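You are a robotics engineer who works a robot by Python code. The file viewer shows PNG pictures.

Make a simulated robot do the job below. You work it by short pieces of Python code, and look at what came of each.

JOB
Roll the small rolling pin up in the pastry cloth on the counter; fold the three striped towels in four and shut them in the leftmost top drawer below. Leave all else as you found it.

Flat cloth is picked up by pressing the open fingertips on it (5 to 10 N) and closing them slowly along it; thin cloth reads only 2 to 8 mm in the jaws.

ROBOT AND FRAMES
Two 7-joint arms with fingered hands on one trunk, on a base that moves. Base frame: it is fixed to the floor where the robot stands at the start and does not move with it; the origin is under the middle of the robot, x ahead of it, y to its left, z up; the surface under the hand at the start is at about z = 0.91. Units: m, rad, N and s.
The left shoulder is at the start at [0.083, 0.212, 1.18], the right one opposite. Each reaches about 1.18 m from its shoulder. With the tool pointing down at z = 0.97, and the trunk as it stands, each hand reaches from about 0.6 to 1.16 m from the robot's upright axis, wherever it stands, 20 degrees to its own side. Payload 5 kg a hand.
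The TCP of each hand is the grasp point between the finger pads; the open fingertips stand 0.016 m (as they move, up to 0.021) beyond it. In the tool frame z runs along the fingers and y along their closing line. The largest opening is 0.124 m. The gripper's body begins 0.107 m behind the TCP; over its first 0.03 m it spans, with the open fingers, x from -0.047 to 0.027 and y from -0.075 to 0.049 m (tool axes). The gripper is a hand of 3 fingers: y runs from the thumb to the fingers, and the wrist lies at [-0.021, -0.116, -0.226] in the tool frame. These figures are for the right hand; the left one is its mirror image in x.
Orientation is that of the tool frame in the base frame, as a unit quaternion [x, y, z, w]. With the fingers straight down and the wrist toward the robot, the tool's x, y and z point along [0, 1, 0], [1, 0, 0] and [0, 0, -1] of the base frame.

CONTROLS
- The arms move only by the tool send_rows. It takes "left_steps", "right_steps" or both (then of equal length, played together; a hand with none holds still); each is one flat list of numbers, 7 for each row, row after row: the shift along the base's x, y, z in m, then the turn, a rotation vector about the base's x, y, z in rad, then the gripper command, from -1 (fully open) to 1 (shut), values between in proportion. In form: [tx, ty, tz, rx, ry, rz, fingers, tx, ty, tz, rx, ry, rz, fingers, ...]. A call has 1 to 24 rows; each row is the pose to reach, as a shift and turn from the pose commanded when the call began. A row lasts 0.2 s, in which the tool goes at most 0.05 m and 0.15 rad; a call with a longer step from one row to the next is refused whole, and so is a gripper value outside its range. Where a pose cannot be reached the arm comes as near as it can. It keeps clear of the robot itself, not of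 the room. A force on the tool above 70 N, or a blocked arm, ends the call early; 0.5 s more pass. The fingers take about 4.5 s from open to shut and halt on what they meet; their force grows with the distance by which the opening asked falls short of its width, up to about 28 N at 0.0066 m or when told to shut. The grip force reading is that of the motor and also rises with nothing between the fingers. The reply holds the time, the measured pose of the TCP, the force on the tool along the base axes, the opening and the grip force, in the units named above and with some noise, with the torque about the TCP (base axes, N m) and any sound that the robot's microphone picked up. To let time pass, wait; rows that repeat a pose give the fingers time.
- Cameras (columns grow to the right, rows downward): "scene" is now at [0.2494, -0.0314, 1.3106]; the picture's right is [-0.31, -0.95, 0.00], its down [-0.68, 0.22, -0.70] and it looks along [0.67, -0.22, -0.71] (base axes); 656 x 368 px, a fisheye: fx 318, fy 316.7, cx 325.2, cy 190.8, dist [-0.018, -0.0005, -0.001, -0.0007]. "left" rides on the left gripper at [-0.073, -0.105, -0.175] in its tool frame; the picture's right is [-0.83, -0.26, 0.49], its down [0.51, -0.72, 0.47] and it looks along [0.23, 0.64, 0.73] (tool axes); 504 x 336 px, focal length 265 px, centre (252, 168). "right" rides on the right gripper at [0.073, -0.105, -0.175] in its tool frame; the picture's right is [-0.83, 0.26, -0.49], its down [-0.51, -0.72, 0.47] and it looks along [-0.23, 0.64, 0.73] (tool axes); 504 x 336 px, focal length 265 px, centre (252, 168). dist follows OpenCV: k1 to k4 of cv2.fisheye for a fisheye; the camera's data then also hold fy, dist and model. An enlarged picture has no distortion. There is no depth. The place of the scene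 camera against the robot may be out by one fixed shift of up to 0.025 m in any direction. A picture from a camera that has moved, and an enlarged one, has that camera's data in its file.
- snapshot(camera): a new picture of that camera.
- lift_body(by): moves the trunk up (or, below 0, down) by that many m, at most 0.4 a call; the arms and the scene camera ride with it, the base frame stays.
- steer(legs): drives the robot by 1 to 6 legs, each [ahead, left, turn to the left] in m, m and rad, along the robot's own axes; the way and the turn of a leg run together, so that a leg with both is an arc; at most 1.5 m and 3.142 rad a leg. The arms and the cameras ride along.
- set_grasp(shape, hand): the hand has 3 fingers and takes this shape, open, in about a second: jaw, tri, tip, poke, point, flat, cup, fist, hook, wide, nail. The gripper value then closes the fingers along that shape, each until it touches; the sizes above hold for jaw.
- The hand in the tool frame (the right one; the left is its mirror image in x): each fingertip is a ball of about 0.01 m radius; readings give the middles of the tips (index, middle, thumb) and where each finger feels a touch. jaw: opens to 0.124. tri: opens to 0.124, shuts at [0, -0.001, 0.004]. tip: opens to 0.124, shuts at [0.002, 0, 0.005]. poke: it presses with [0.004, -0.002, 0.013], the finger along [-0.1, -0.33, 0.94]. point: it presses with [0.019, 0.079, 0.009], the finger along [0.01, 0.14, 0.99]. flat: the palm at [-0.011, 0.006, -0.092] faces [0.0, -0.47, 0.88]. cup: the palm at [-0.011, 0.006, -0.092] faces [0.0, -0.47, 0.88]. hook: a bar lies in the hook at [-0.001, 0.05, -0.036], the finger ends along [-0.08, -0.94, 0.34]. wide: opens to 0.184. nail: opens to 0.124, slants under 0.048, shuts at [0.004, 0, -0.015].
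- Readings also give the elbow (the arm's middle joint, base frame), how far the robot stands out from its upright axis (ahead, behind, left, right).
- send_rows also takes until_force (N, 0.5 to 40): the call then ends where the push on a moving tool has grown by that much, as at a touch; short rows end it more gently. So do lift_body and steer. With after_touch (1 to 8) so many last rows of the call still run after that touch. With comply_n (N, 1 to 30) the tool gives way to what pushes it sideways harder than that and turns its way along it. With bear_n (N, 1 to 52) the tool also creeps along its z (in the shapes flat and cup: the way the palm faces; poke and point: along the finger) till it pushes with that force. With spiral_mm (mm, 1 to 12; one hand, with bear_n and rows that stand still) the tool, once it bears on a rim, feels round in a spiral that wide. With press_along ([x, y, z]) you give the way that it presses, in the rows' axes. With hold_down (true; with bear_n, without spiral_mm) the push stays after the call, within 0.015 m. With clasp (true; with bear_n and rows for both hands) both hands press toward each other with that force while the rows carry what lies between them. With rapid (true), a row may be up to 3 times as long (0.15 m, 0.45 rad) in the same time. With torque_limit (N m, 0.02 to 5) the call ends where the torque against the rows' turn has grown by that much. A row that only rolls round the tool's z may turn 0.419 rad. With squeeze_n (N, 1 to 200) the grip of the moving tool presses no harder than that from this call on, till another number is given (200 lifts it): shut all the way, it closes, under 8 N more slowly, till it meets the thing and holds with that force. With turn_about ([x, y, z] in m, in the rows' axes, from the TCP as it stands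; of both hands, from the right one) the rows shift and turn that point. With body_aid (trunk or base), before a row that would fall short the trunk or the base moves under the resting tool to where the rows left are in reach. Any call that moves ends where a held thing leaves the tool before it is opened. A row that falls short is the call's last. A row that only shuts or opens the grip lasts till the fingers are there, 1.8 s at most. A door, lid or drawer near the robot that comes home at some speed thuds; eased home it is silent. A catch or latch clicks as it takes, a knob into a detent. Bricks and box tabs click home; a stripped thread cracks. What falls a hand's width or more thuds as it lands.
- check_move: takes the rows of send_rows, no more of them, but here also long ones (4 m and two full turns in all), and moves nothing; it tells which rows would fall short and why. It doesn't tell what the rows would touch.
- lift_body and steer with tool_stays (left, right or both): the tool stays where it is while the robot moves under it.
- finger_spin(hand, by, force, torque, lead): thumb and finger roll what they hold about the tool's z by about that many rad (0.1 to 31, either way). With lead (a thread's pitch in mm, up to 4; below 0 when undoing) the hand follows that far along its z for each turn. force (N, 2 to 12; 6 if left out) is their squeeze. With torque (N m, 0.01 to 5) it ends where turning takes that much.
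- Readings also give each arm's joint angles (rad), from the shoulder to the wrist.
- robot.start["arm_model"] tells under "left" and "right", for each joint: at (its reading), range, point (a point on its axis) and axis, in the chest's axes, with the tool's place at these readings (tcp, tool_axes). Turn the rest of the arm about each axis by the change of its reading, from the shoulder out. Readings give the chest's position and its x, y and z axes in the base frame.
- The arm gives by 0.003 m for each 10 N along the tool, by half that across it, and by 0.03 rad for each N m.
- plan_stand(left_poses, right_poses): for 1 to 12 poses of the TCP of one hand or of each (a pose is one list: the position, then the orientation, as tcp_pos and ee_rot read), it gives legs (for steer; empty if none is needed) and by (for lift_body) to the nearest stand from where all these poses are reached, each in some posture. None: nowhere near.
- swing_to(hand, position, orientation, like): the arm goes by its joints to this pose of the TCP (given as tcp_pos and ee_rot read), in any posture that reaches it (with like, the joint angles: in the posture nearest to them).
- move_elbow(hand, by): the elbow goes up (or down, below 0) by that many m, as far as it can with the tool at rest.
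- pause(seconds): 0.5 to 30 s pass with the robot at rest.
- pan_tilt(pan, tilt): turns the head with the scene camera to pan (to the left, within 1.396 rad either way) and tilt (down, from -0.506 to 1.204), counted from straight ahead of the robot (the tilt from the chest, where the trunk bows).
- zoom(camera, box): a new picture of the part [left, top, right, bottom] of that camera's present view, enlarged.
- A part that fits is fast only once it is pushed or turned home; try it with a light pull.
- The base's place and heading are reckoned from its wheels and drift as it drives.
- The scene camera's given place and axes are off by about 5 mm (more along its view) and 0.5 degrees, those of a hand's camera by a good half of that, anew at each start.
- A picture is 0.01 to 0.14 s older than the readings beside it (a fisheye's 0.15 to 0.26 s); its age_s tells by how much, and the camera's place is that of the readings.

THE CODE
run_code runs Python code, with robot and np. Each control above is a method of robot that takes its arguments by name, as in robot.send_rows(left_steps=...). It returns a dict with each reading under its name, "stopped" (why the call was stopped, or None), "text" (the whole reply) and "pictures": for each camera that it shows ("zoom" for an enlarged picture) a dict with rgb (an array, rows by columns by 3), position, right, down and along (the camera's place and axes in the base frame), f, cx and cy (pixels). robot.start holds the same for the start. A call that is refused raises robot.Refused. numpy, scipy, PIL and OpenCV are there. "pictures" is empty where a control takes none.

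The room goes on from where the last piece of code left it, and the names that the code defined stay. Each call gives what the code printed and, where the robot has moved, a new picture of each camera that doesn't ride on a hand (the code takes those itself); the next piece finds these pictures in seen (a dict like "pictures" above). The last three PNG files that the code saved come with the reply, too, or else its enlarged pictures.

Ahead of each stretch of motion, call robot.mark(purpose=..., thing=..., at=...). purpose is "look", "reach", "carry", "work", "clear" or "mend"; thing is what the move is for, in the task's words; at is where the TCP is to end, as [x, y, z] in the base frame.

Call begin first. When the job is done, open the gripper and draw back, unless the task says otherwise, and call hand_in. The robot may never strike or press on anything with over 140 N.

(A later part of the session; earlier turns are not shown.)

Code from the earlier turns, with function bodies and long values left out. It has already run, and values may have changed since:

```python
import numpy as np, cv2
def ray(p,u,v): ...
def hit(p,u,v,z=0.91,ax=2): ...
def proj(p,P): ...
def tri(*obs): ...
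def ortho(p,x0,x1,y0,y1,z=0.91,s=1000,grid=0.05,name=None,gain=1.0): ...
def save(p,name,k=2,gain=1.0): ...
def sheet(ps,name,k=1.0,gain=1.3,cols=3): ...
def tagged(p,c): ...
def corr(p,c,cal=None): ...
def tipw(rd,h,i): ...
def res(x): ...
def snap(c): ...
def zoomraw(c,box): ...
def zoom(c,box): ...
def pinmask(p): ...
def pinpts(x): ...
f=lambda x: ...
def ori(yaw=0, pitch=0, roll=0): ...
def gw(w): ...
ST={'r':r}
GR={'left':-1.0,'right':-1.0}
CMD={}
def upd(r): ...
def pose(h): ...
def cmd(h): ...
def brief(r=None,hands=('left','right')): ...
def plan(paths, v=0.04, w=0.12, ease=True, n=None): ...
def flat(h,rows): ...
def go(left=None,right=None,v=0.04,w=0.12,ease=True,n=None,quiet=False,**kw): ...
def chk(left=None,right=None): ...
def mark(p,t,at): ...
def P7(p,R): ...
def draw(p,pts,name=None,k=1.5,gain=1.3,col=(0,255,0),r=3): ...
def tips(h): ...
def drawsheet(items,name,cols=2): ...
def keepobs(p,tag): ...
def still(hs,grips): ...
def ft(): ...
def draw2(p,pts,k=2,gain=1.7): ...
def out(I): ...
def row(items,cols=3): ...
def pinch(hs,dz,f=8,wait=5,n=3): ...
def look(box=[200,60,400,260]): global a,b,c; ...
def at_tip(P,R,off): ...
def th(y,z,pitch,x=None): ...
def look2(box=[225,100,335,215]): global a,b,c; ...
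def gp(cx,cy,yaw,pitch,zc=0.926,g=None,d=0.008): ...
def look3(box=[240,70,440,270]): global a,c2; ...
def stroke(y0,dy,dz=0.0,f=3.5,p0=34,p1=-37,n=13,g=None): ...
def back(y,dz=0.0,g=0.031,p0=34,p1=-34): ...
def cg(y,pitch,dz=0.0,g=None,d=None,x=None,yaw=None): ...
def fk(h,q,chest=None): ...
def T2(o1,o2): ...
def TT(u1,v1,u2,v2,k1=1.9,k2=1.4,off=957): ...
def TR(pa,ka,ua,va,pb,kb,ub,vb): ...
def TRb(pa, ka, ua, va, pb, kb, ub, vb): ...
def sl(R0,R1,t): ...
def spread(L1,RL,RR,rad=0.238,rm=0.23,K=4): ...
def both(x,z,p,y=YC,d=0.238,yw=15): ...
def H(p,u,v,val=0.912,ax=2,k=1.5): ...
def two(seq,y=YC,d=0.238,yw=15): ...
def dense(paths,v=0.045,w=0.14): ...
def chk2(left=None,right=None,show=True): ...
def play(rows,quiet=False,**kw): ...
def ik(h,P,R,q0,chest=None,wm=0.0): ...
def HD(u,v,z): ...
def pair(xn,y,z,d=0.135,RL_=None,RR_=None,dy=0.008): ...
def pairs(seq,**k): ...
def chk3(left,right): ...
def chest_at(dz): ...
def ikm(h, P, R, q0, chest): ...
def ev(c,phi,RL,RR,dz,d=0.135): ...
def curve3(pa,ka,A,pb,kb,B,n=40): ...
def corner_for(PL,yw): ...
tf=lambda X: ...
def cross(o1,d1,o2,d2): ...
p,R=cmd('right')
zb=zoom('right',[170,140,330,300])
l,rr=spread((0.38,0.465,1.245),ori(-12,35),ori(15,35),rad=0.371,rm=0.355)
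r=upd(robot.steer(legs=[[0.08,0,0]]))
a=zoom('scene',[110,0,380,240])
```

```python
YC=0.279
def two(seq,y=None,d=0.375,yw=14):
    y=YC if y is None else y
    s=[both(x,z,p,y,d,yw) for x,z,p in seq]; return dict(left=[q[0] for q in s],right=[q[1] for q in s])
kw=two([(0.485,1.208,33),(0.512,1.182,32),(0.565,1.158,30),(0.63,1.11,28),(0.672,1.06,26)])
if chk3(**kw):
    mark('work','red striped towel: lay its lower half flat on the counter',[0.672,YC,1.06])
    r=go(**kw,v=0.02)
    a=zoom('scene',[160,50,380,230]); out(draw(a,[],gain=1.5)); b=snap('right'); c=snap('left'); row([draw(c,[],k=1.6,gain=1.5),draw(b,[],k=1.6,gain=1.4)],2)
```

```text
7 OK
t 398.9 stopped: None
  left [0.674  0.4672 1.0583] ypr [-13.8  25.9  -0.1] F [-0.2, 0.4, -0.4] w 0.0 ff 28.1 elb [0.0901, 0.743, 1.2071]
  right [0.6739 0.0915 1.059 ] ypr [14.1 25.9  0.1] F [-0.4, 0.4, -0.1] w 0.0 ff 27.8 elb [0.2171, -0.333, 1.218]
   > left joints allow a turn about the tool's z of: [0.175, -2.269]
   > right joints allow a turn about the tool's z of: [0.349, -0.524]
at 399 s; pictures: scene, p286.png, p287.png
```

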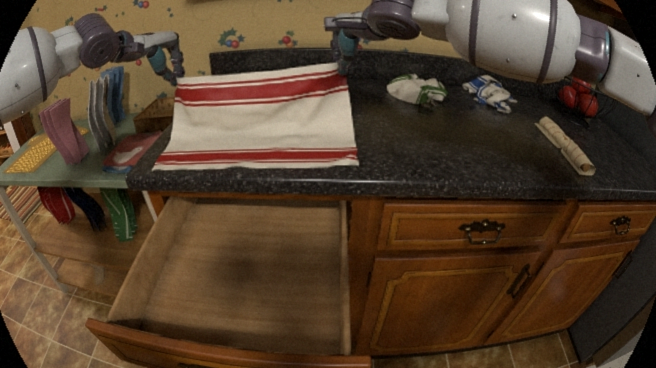

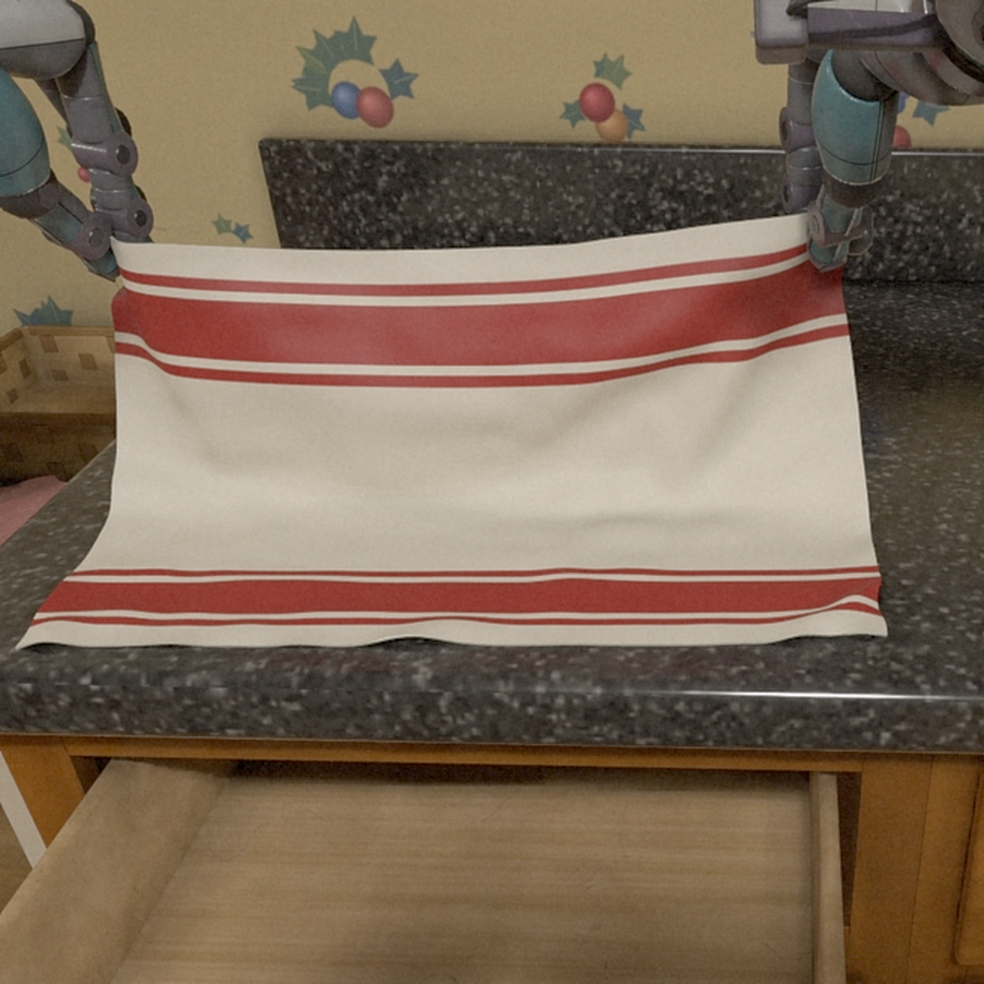

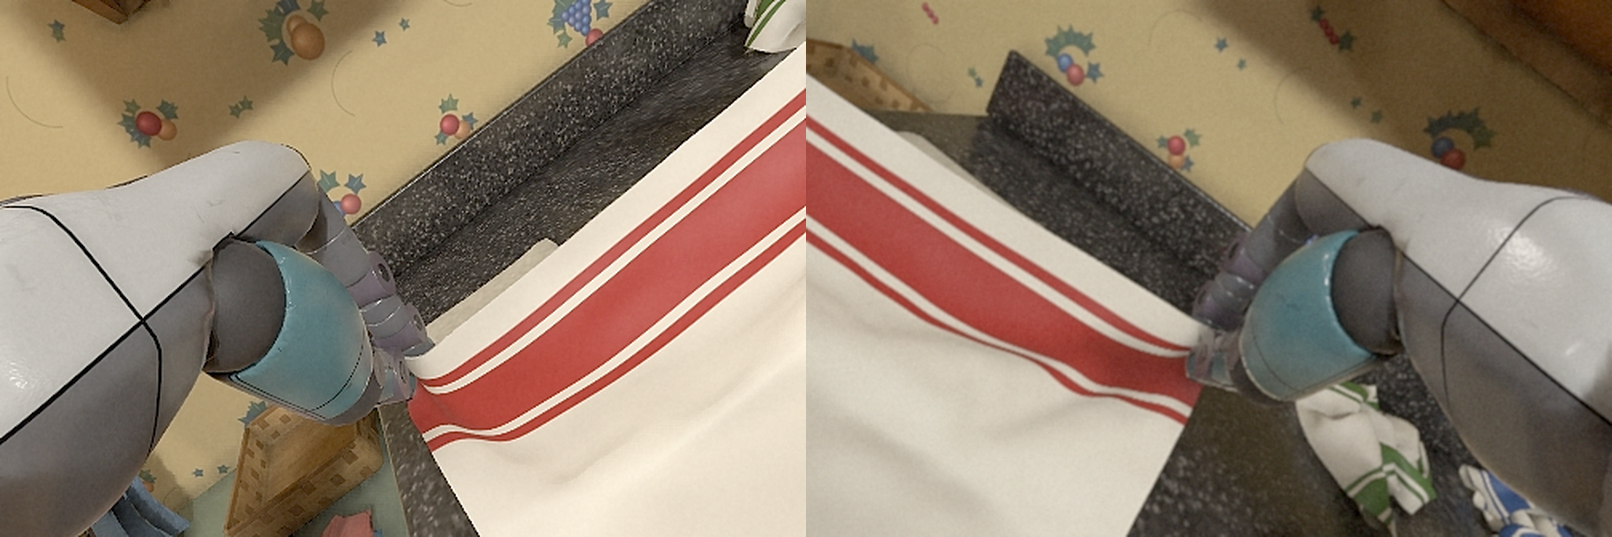

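```python
for nm,u,v in [('BL',15,649),('BR',888,635),('Bmid',600,645),('B2',200,643),('liftL',108,520),('liftR',868,530),('thin in L',72,572),('thin in R',878,567)]:
    print(nm,H(a,u,v,0.911))
print('thumbL',H(a,108,265,0.668,0),'thumbR',H(a,825,255,0.668,0),tips('left')[2],tips('right')[2])
print('edges',H(a,115,340,0.678,0),H(a,848,325,0.678,0),'top',H(a,450,248,0.68,0))
```

```text
BL [0.509  0.4946 0.911 ]
BR [0.5249 0.0645 0.911 ]
Bmid [0.5147 0.2088 0.911 ]
B2 [0.515  0.4066 0.911 ]
liftL [0.6422 0.5044 0.911 ]
liftR [0.6352 0.0657 0.911 ]
thin in L [0.5832 0.4993 0.911 ]
thin in R [0.5929 0.0636 0.911 ]
thumbL [0.668  0.472  1.0468] thumbR [0.668  0.0953 1.055 ] [0.6711 0.4751 1.0534] [0.6705 0.0924 1.0534]
edges [0.678  0.4861 1.0033] [0.678  0.0803 1.0147] top [0.68   0.2942 1.0535]
at 399 s; pictures: none, as the robot has not moved
```

```python
mark('work','red striped towel: first fold, held edge onto the hem',[0.545,YC,0.95])
kw=two([(0.69,1.035,26),(0.645,1.022,26),(0.595,0.995,27),(0.562,0.968,28),(0.548,0.952,28)],d=0.378)
if chk3(**kw):
    r=go(**kw,v=0.018)
    a=zoom('scene',[140,60,390,240]); out(draw(a,[],gain=1.5)); b=snap('right'); c=snap('left'); row([draw(c,[],k=1.8,gain=1.5),draw(b,[],k=1.8,gain=1.4)],2)
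```

```text
5 OK
t 402.4 stopped: None
  left [0.5495 0.4687 0.9507] ypr [-13.7  28.   -0.2] F [0.0, 0.4, -0.4] w 0.0 ff 27.6 elb [-0.0018, 0.801, 1.143]
  right [0.5491 0.0895 0.9511] ypr [14.3 27.9 -0.1] F [-0.2, 0.3, 0.0] w 0.0 ff 27.9 elb [0.1871, -0.388, 1.1581]
   > left joints allow a turn about the tool's z of: [0.175, -2.269]
   > right joints allow a turn about the tool's z of: [0.873, -0.873]
at 403 s; pictures: scene, p288.png, p289.png
```

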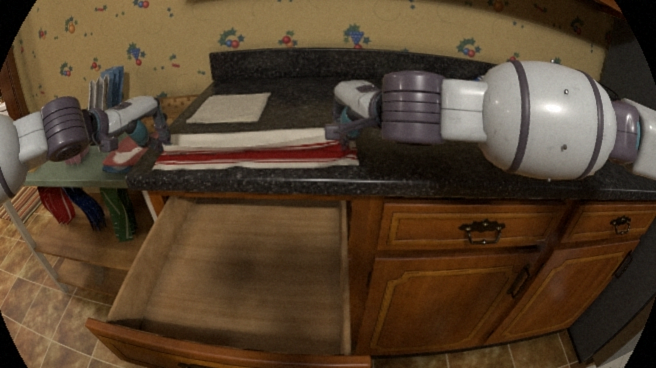

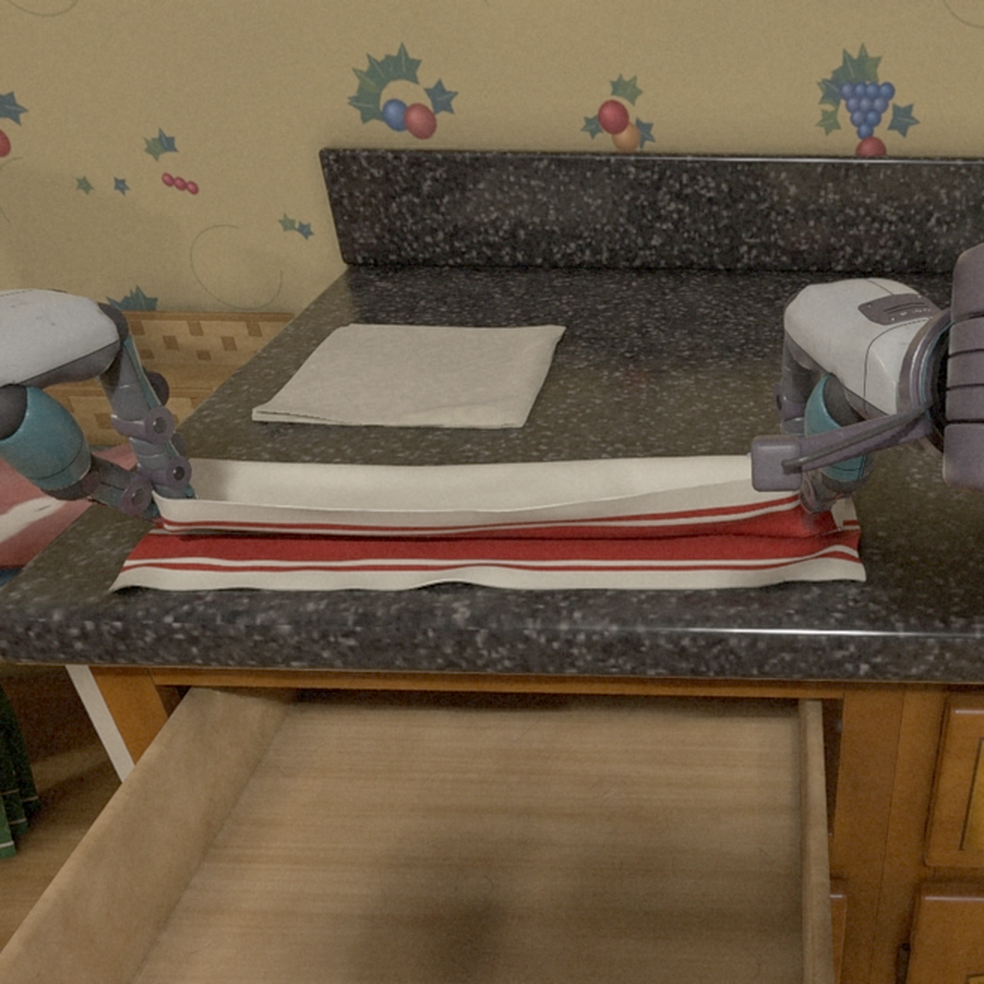

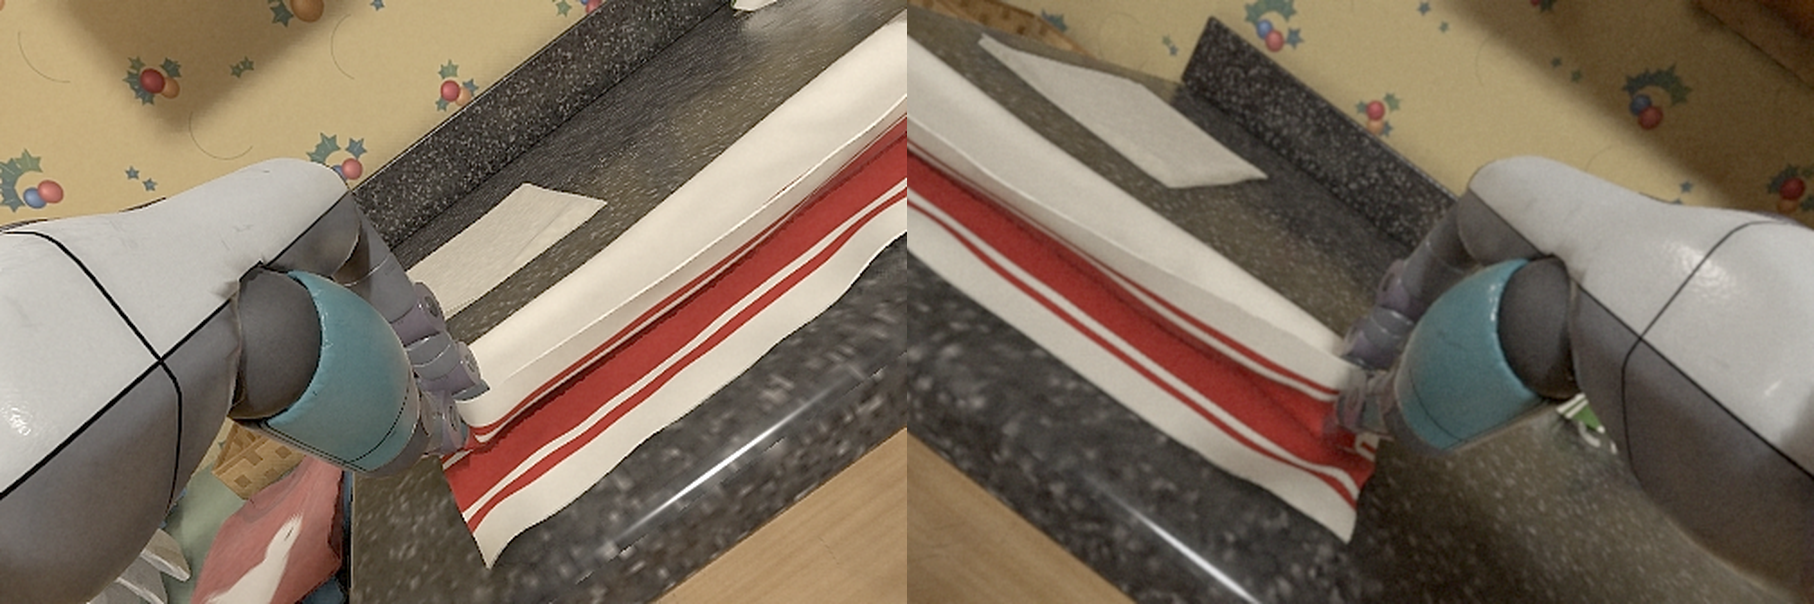

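```python
for nm,u,v,z in [('foldL',230,460,0.917),('foldM',450,464,0.917),('foldR',720,456,0.917),('hemM',600,588,0.911),('hemR',866,580,0.911),('hemL',112,592,0.911),('bulge',450,538,0.915),('top',450,511,0.935)]:
    print(nm,H(a,u,v,z))
print('c fold',H(c,550,305,0.917,k=1.8),'c hem',H(c,600,490,0.911,k=1.8),H(c,488,568,0.911,k=1.8),'b fold',H(b,1280-907,285,0.917,k=1.8),'b hem',H(b,1200-907,440,0.911,k=1.8),H(b,1350-907,541,0.911,k=1.8))
```

```text
foldL [0.6588 0.4812 0.917 ]
foldM [0.6549 0.3329 0.917 ]
foldR [0.669  0.1518 0.917 ]
hemM [0.5148 0.2179 0.911 ]
hemR [0.5243 0.0648 0.911 ]
hemL [0.5087 0.4916 0.911 ]
bulge [0.5624 0.313  0.915 ]
top [0.5598 0.3091 0.935 ]
c fold [0.6357 0.393  0.917 ] c hem [0.5011 0.4376 0.911 ] [0.5023 0.4892 0.911 ] b fold [0.6645 0.1693 0.917 ] b hem [0.5119 0.1368 0.911 ] [0.5159 0.0627 0.911 ]
at 403 s; pictures: none, as the robot has not moved
```

```python
r=go(**two([(0.538,0.942,31)],d=0.38),v=0.012)
mark('clear','red striped towel: let go of the folded edge',[0.49,YC,0.99])
r=play({h:[(*cmd(h),gw(0.034))] for h in ('left','right')},quiet=True)
r=go(left=[((0.512,0.472,0.95),None,None),((0.49,0.47,1.0),None,None)],right=[((0.512,0.086,0.95),None,None),((0.48,0.04,1.0),None,None)],v=0.02)
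a=zoom('scene',[140,60,390,240]); out(draw(a,[],gain=1.5)); b=snap('right'); c=snap('left'); row([draw(c,[],k=1.8,gain=1.5),draw(b,[],k=1.8,gain=1.4)],2)
```

```text
t 403.4 stopped: None
  left [0.5398 0.4694 0.941 ] ypr [-13.7  31.   -0.2] F [-0.1, 0.3, -0.2] w 0.0 ff 28.1 elb [-0.015, 0.806, 1.131]
  right [0.5394 0.0891 0.9411] ypr [13.7 30.8  0.1] F [-0.6, 0.4, -0.4] w 0.0 ff 27.9 elb [0.1831, -0.393, 1.1431]
   > left joints allow a turn about the tool's z of: [0.175, -2.269]
   > right joints allow a turn about the tool's z of: [1.047, -1.047]
t 406.3 stopped: None
  left [0.4912 0.4698 0.9988] ypr [-13.8  30.9  -0.2] F [-0.4, 0.4, -0.7] w 0.0361 ff 0.1 elb [-0.0589, 0.819, 1.1339]
  right [0.4809 0.0401 0.9995] ypr [13.7 30.8  0.2] F [-0.4, 0.6, -0.2] w 0.0346 ff 0.0 elb [0.1229, -0.4461, 1.1682]
   > left joints allow a turn about the tool's z of: [0.175, -2.269]
   > right joints allow a turn about the tool's z of: [1.745, -0.873]
at 406 s; pictures: scene, p290.png, p291.png
```

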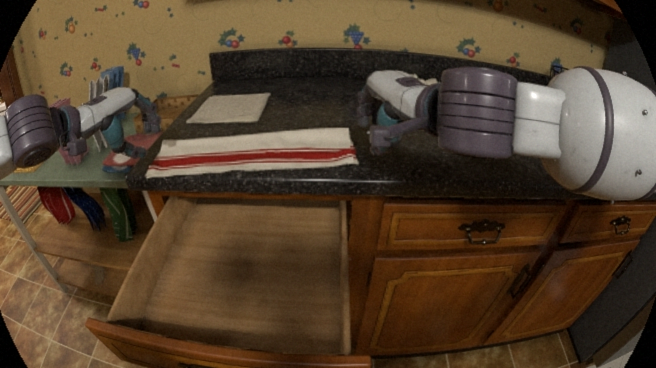

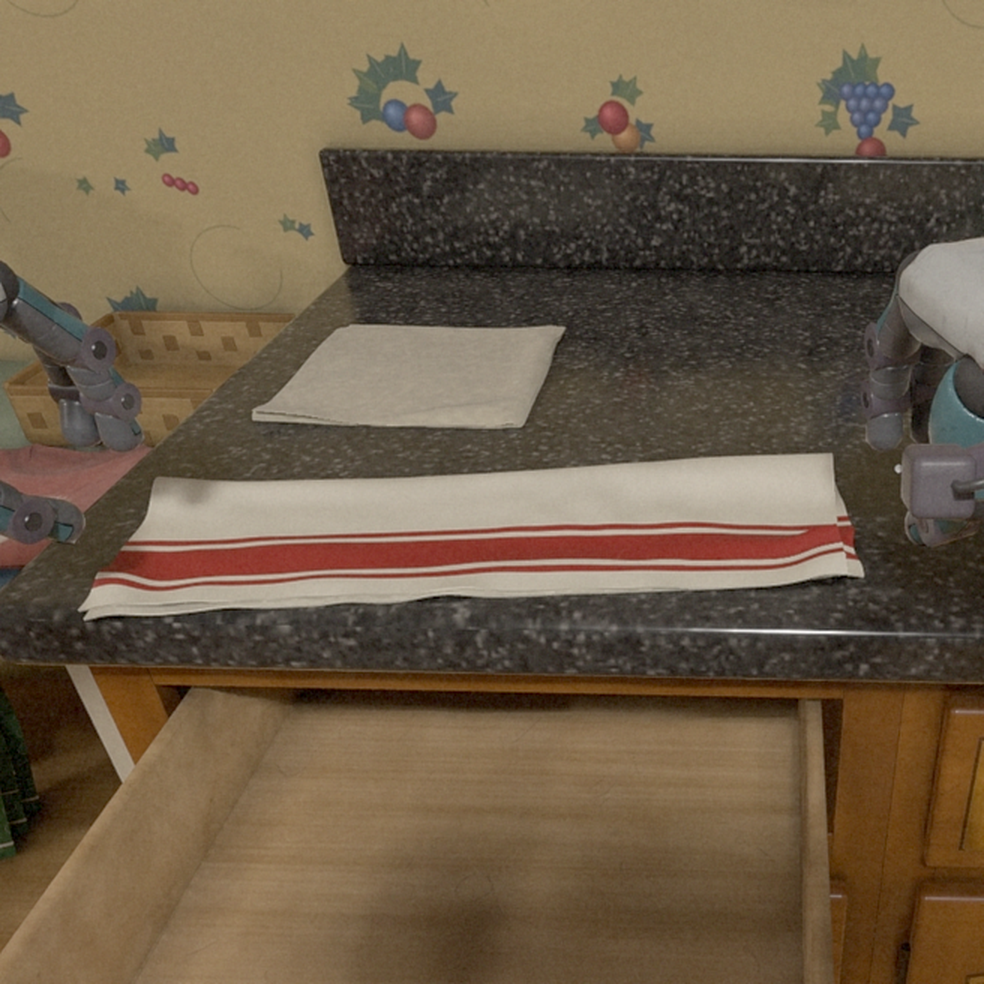

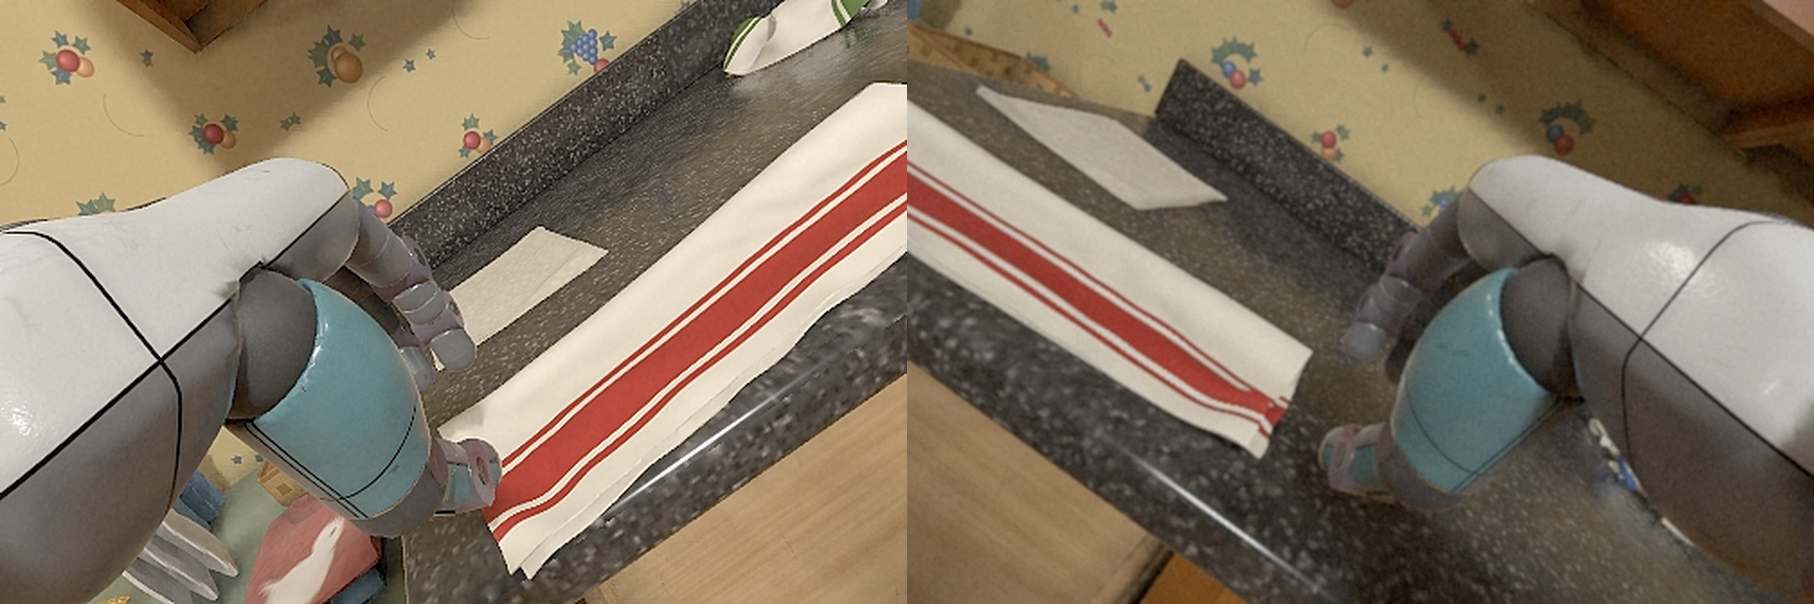

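```python
NL=H(a,82,613,0.912); NR=H(a,855,576,0.912); FL=H(a,155,477,0.917); FR=H(a,833,453,0.917)
print(NL,NR,FL,FR); Cn=(NL+NR+FL+FR)/4; ax=(NL+FL-NR-FR); ax[2]=0; ax/=np.linalg.norm(ax); print(Cn,ax,np.degrees(np.arctan2(-ax[1],-ax[0])))
print('c:',H(c,511,573,0.914,k=1.8),H(c,529,580,0.911,k=1.8),H(c,875,84,0.917,k=1.8),H(c,440,425,0.917,k=1.8),'b:',H(b,1259-907,457,0.912,k=1.8),H(b,1312-907,352,0.917,k=1.8))
print('mid edges',H(a,490,597,0.912),H(a,500,470,0.917))
print(ST['r']['left_joint angles'])
```

```text
[0.4869 0.4973 0.912 ] [0.5271 0.0707 0.912 ] [0.6347 0.5208 0.917 ] [0.6748 0.0737 0.917 ]
[0.5809 0.2906 0.9145] [-0.0915  0.9958  0.    ] -84.74881334761487
c: [0.4801 0.4946 0.914 ] [0.4738 0.4885 0.911 ] [0.6799 0.0353 0.917 ] [0.6343 0.507  0.917 ] b: [0.5151 0.0635 0.912 ] [0.655  0.0758 0.917 ]
mid edges [0.504  0.2782 0.912 ] [0.6471 0.2978 0.917 ]
[-0.646, 1.745, 1.288, 2.161, 0.742, -0.623, 0.995]
at 406 s; pictures: none, as the robot has not moved
```

```python
RL=ori(-84.5,0.5,7); g=gw(0.062); PL=np.array([0.564,0.288,0.942])
L=[((0.535,0.36,1.015),sl(cmd('left')[1],RL,0.65),g),(PL+[0,0.002,0.035],RL,g),(PL,RL,g)]
Rr=[((0.45,-0.04,1.03),ori(15,28),None),((0.43,-0.09,1.05),ori(15,25),None),((0.425,-0.10,1.055),ori(15,25),None)]
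ok=chk2(left=L+[(PL+[0.008,-0.005,-0.03],RL,g),(PL+[0,0,0.22],RL,g)])
if ok:
    mark('reach','red striped towel: its middle line, for the second fold',PL.tolist())
    r=go(left=L,right=Rr,v=0.035)
    a=zoom('scene',[180,70,360,220]); c=snap('left'); out(draw(a,[],gain=1.5)); out(draw(c,[],k=2,gain=1.4))
```

```text
24 rows: every row is in reach
t 409.7 stopped: None
  left [0.5656 0.2882 0.9401] ypr [-84.5   0.4   6.9] F [0.0, 0.3, -0.6] w 0.0599 ff 0.0 elb [0.1881, 0.6619, 1.1811]
  right [ 0.4267 -0.0997  1.0537] ypr [15.2 25.1 -0. ] F [-0.2, 0.4, -0.1] w 0.0346 ff 0.0 elb [-0.027, -0.5251, 1.166]
   > left joints allow a turn about the tool's z of: [0.698, -2.443]
   > right joints allow a turn about the tool's z of: [1.92, -3.84]
at 410 s; pictures: scene, p292.png, p293.png
```

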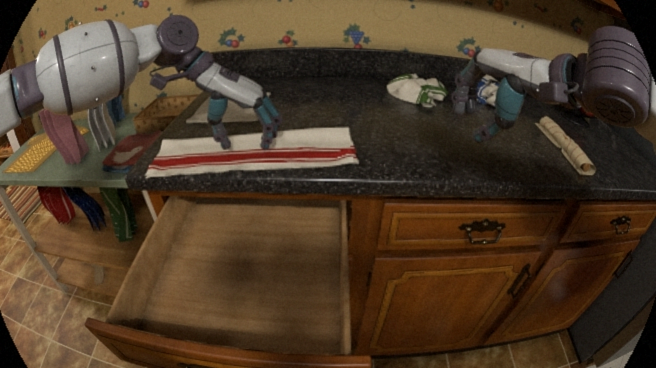

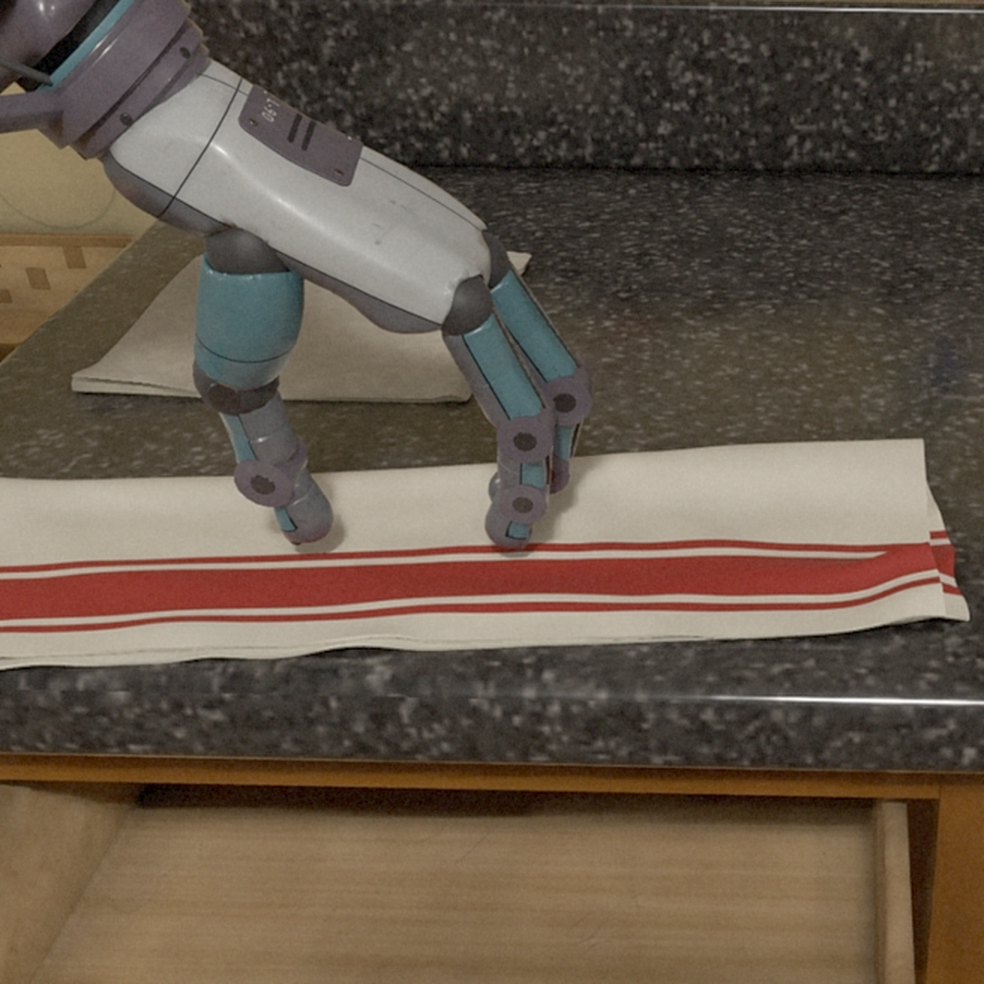

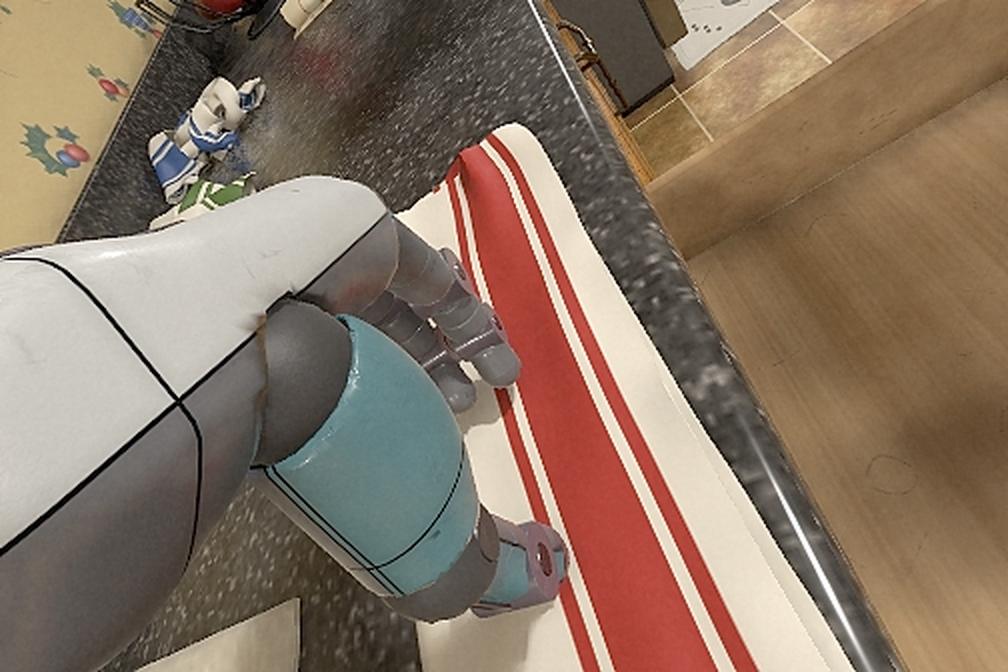

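```python
print(H(a,308,520,0.936),H(a,508,522,0.936))
mark('work','red striped towel: pinch the middle and lift, so it folds a second time',[0.56,0.288,1.15])
r=pinch(['left'],0.008)
if not r['bad']:
    a0=zoom('scene',[180,70,360,220]); p,R=cmd('left')
    r=go(left=[(p+[0,0,0.04],None,None),(p+[0,0,0.09],None,None)],v=0.02)
    if r['left_finger_force']>20:
        r=go(left=[(p+[-0.005,0,0.225],None,None)],v=0.025)
    a=zoom('scene',[170,20,330,200]); c=snap('left'); out(draw(a0,[],gain=1.5)); out(draw(a,[],gain=1.5)); out(draw(c,[],k=2,gain=1.4))
```

```text
[0.5611 0.3307 0.936 ] [0.5603 0.2504 0.936 ]
t 414.7 stopped: None
  left [0.5653 0.2878 0.9317] ypr [-84.4   0.7   7. ] F [-1.3, 0.1, 8.0] w 0.0 ff 28.1 elb [0.1879, 0.6629, 1.1768]
   > left joints allow a turn about the tool's z of: [0.698, -2.443]
t 416.3 stopped: None
  left [0.5661 0.2879 1.0169] ypr [-84.5   0.6   7. ] F [-0.1, 0.4, -0.8] w 0.0 ff 27.6 elb [0.1849, 0.6561, 1.2161]
   > left joints allow a turn about the tool's z of: [0.698, -2.443]
t 418.2 stopped: None
  left [0.5615 0.2874 1.1518] ypr [-84.5   0.6   7. ] F [-0.3, 0.5, -0.4] w 0.0 ff 27.6 elb [0.1811, 0.635, 1.2711]
   > left joints allow a turn about the tool's z of: [0.349, -2.269]
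at 418 s; pictures: scene, p294.png, p295.png, p296.png
```

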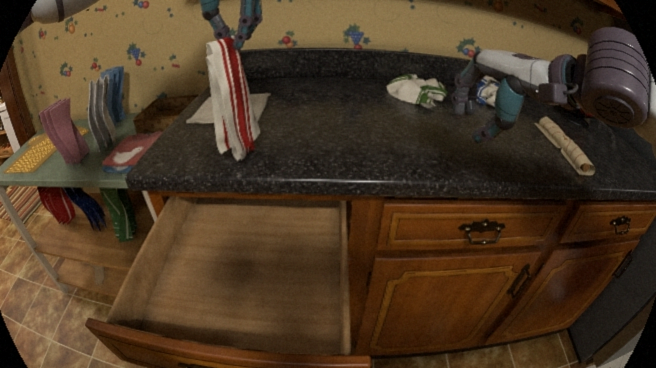

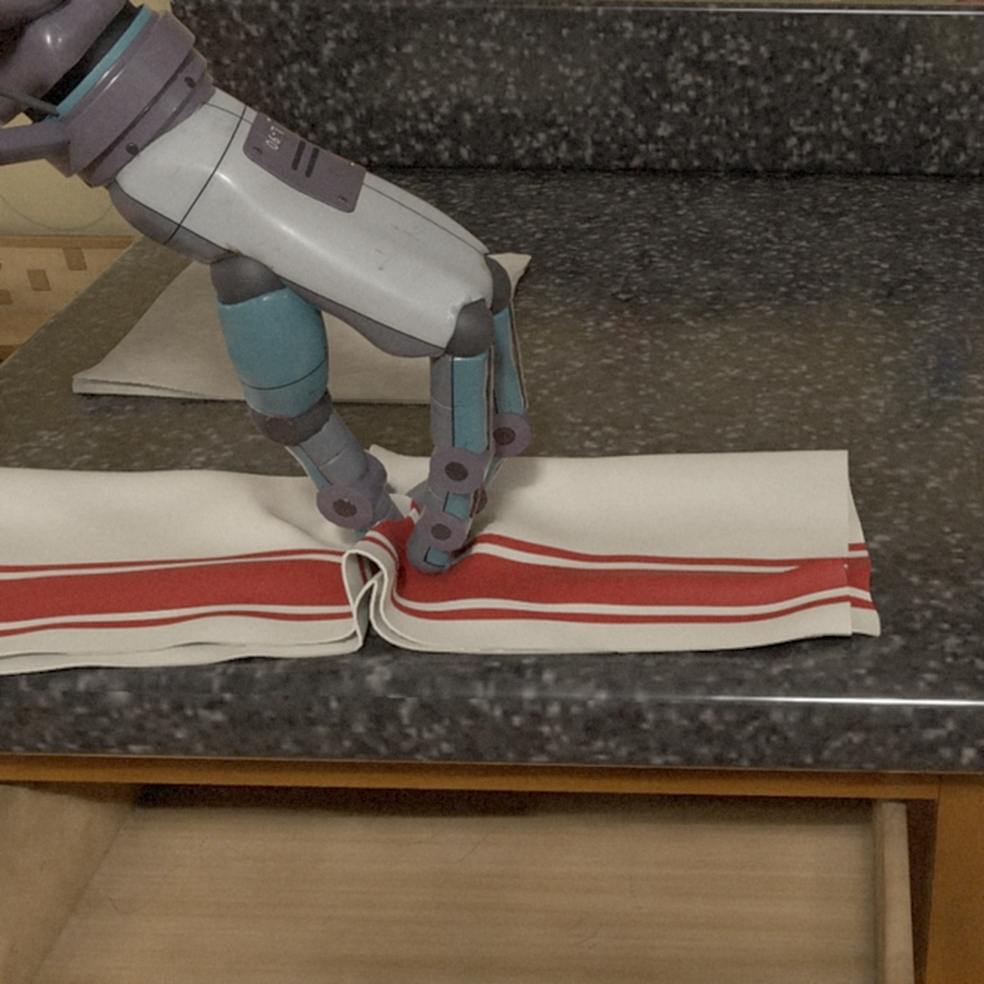

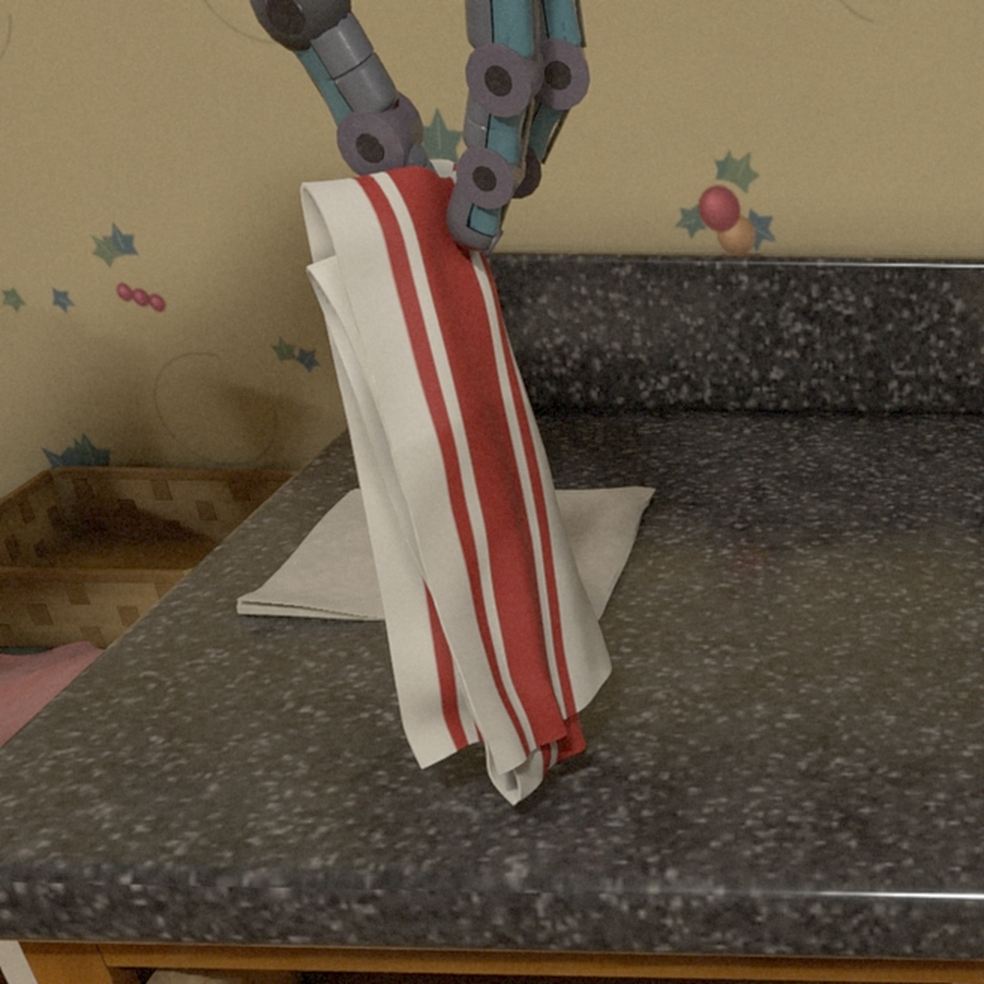

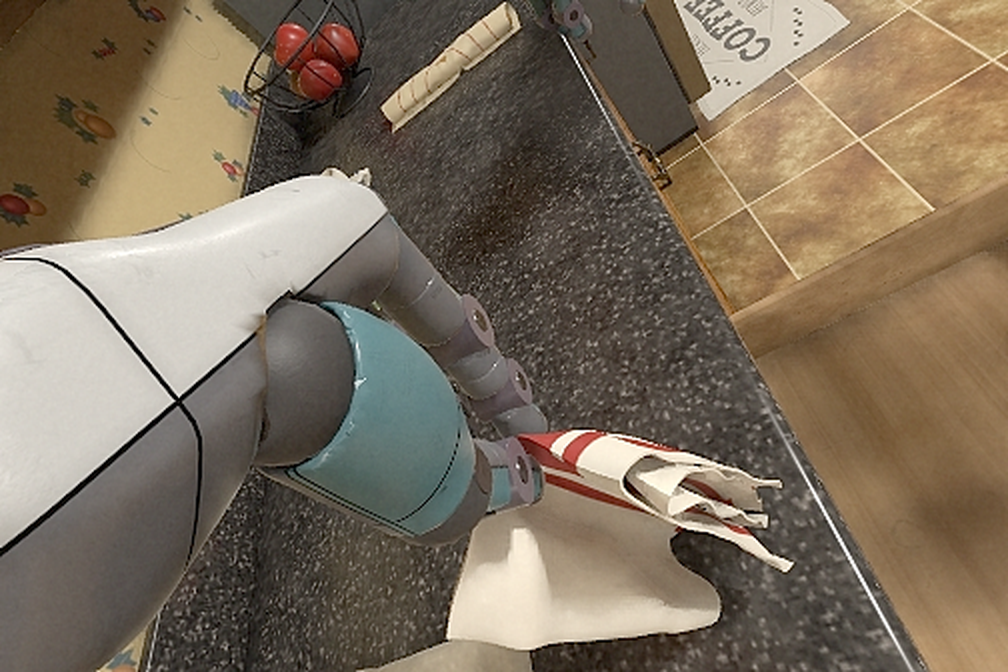

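```python
print(H(a,515,805,0.52,0),H(a,422,768,0.52,0),H(a,610,675,0.62,0))
RL=ori(-89,4,8)
L=[((0.47,0.22,1.15),sl(cmd('left')[1],RL,0.4),None),((0.40,0.16,1.11),sl(cmd('left')[1],RL,0.8),None),((0.395,0.15,1.03),RL,None),((0.395,0.145,0.96),RL,None)]
L2=[((0.395,0.158,0.93),RL,None),((0.395,0.215,0.895),ori(-89,6,8),None),((0.395,0.28,0.83),ori(-89,9,8),None),((0.395,0.325,0.765),ori(-89,12,8),None)]
if chk2(left=L+L2):
    mark('carry','red striped towel: into the drawer',[0.395,0.325,0.765])
    r=go(left=L,v=0.022)
    a=zoom('scene',[230,130,390,290]); c=snap('left'); out(draw(a,[],gain=1.6)); out(draw(c,[],k=2,gain=1.4))
```

```text
[0.52   0.2964 0.9236] [0.52   0.3321 0.9415] [0.62   0.2707 0.9334]
16 rows: every row is in reach
t 426.0 stopped: None
  left [0.3962 0.1453 0.9558] ypr [-89.2   3.7   8.2] F [-0.2, 0.4, -0.8] w 0.0 ff 28.0 elb [0.1751, 0.663, 1.2262]
   > left joints allow a turn about the tool's z of: [0.873, -1.745]
at 426 s; pictures: scene, p297.png, p298.png
```

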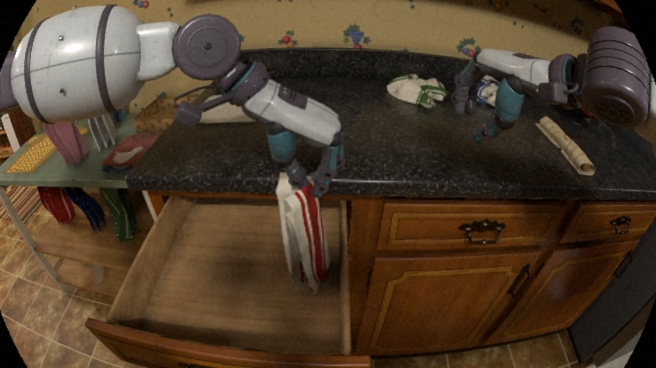

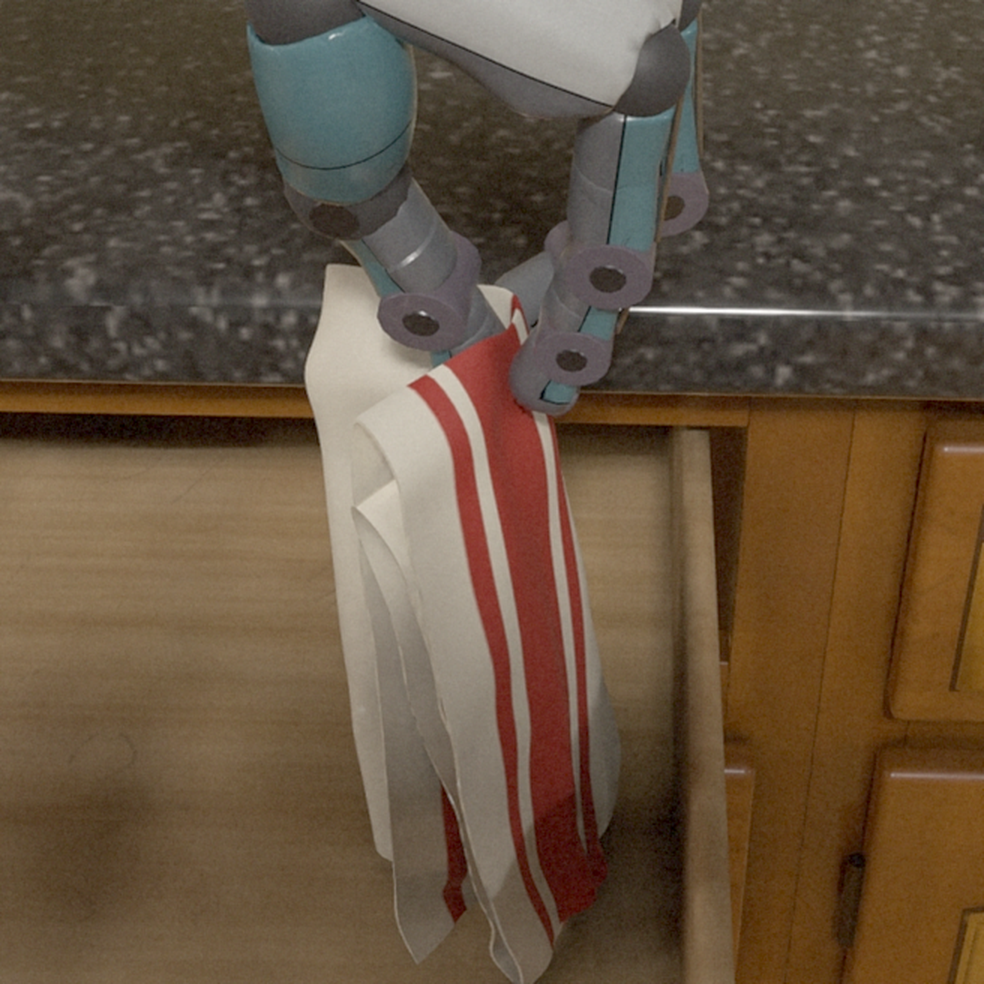

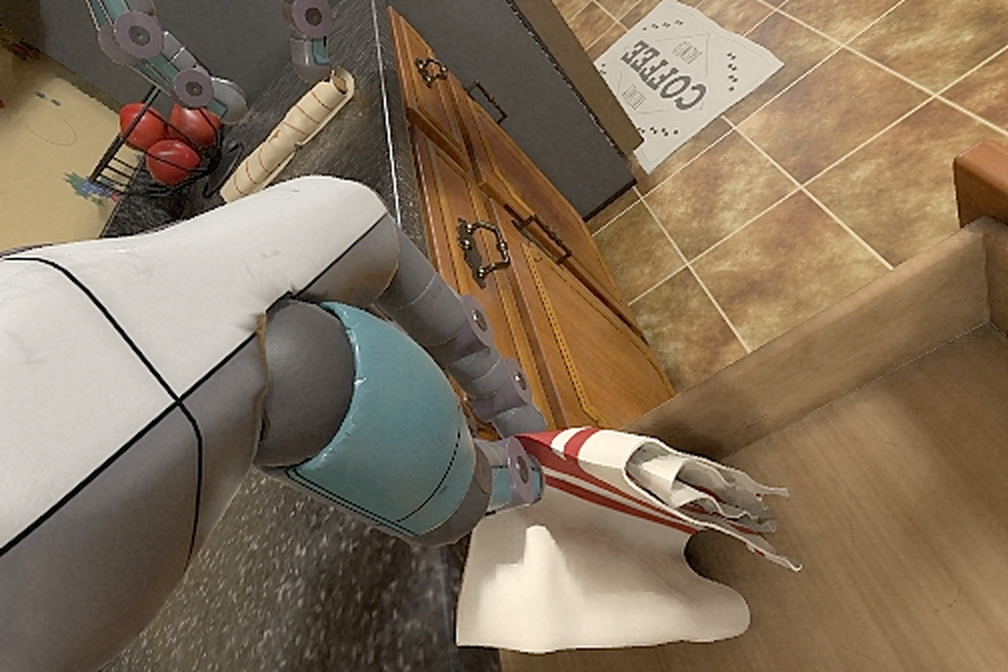

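```python
for z in (0.745,):
    for uv in [(800,570),(760,552),(700,533),(685,550),(700,572),(740,592),(750,612),(738,632),(700,640),(775,525),(790,492)]:
        print(uv,H(c,*uv,z,k=2))
print('corner lead',TR(a,1.5,416,963,c,2,800,569),'spine far',TR(a,1.5,327,266,c,2,457,647),'spine near',TR(a,1.5,358,420,c,2,628,470))
for uv in [(385,857),(605,870),(620,770),(522,984)]: print(uv,H(a,*uv,0.745))
```

```text
(800, 570) [0.3512 0.1795 0.745 ]
(760, 552) [0.3664 0.1623 0.745 ]
(700, 533) [0.395  0.1371 0.745 ]
(685, 550) [0.4092 0.1425 0.745 ]
(700, 572) [0.4062 0.1584 0.745 ]
(740, 592) [0.3886 0.1776 0.745 ]
(750, 612) [0.3886 0.1892 0.745 ]
(738, 632) [0.4004 0.1961 0.745 ]
(700, 640) [0.4241 0.1926 0.745 ]
(775, 525) [0.3504 0.1522 0.745 ]
(790, 492) [0.3323 0.1388 0.745 ]
corner lead (array([0.3488, 0.1824, 0.7531]), array([0.0018, 0.0018])) spine far (array([0.4351, 0.2047, 0.9538]), array([0.0005, 0.0005])) spine near (array([0.3464, 0.1871, 0.9708]), array([0., 0.]))
(385, 857) [0.3934 0.1975 0.745 ]
(605, 870) [0.3882 0.1248 0.745 ]
(620, 770) [0.4301 0.119  0.745 ]
(522, 984) [0.3456 0.1512 0.745 ]
at 426 s; pictures: none, as the robot has not moved
```

```python
R0=cmd('left')[1]
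L=[((0.395,0.29,0.975),R0,None),((0.395,0.415,0.972),R0,None)]
L2=[((0.395,0.405,0.935),R0,None),((0.395,0.35,0.90),R0,None),((0.395,0.285,0.833),ori(-89,2,8),None),((0.395,0.235,0.768),ori(-89,0,8),None)]
if chk2(left=L+L2):
    r=go(left=L+L2,v=0.02)
    a=zoom('scene',[170,170,350,350]); c=snap('left'); out(draw(a,[],gain=1.7)); out(draw(c,[],k=2,gain=1.4))
```

```text
15 rows: every row is in reach
t 433.4 stopped: None
  left [0.396  0.2354 0.7634] ypr [-89.   -0.    8.1] F [-0.4, 0.8, -0.2] w 0.0 ff 27.9 elb [0.157, 0.7012, 1.14]
   > left joints allow a turn about the tool's z of: [1.571, -0.175]
at 434 s; pictures: scene, p299.png, p300.png
```

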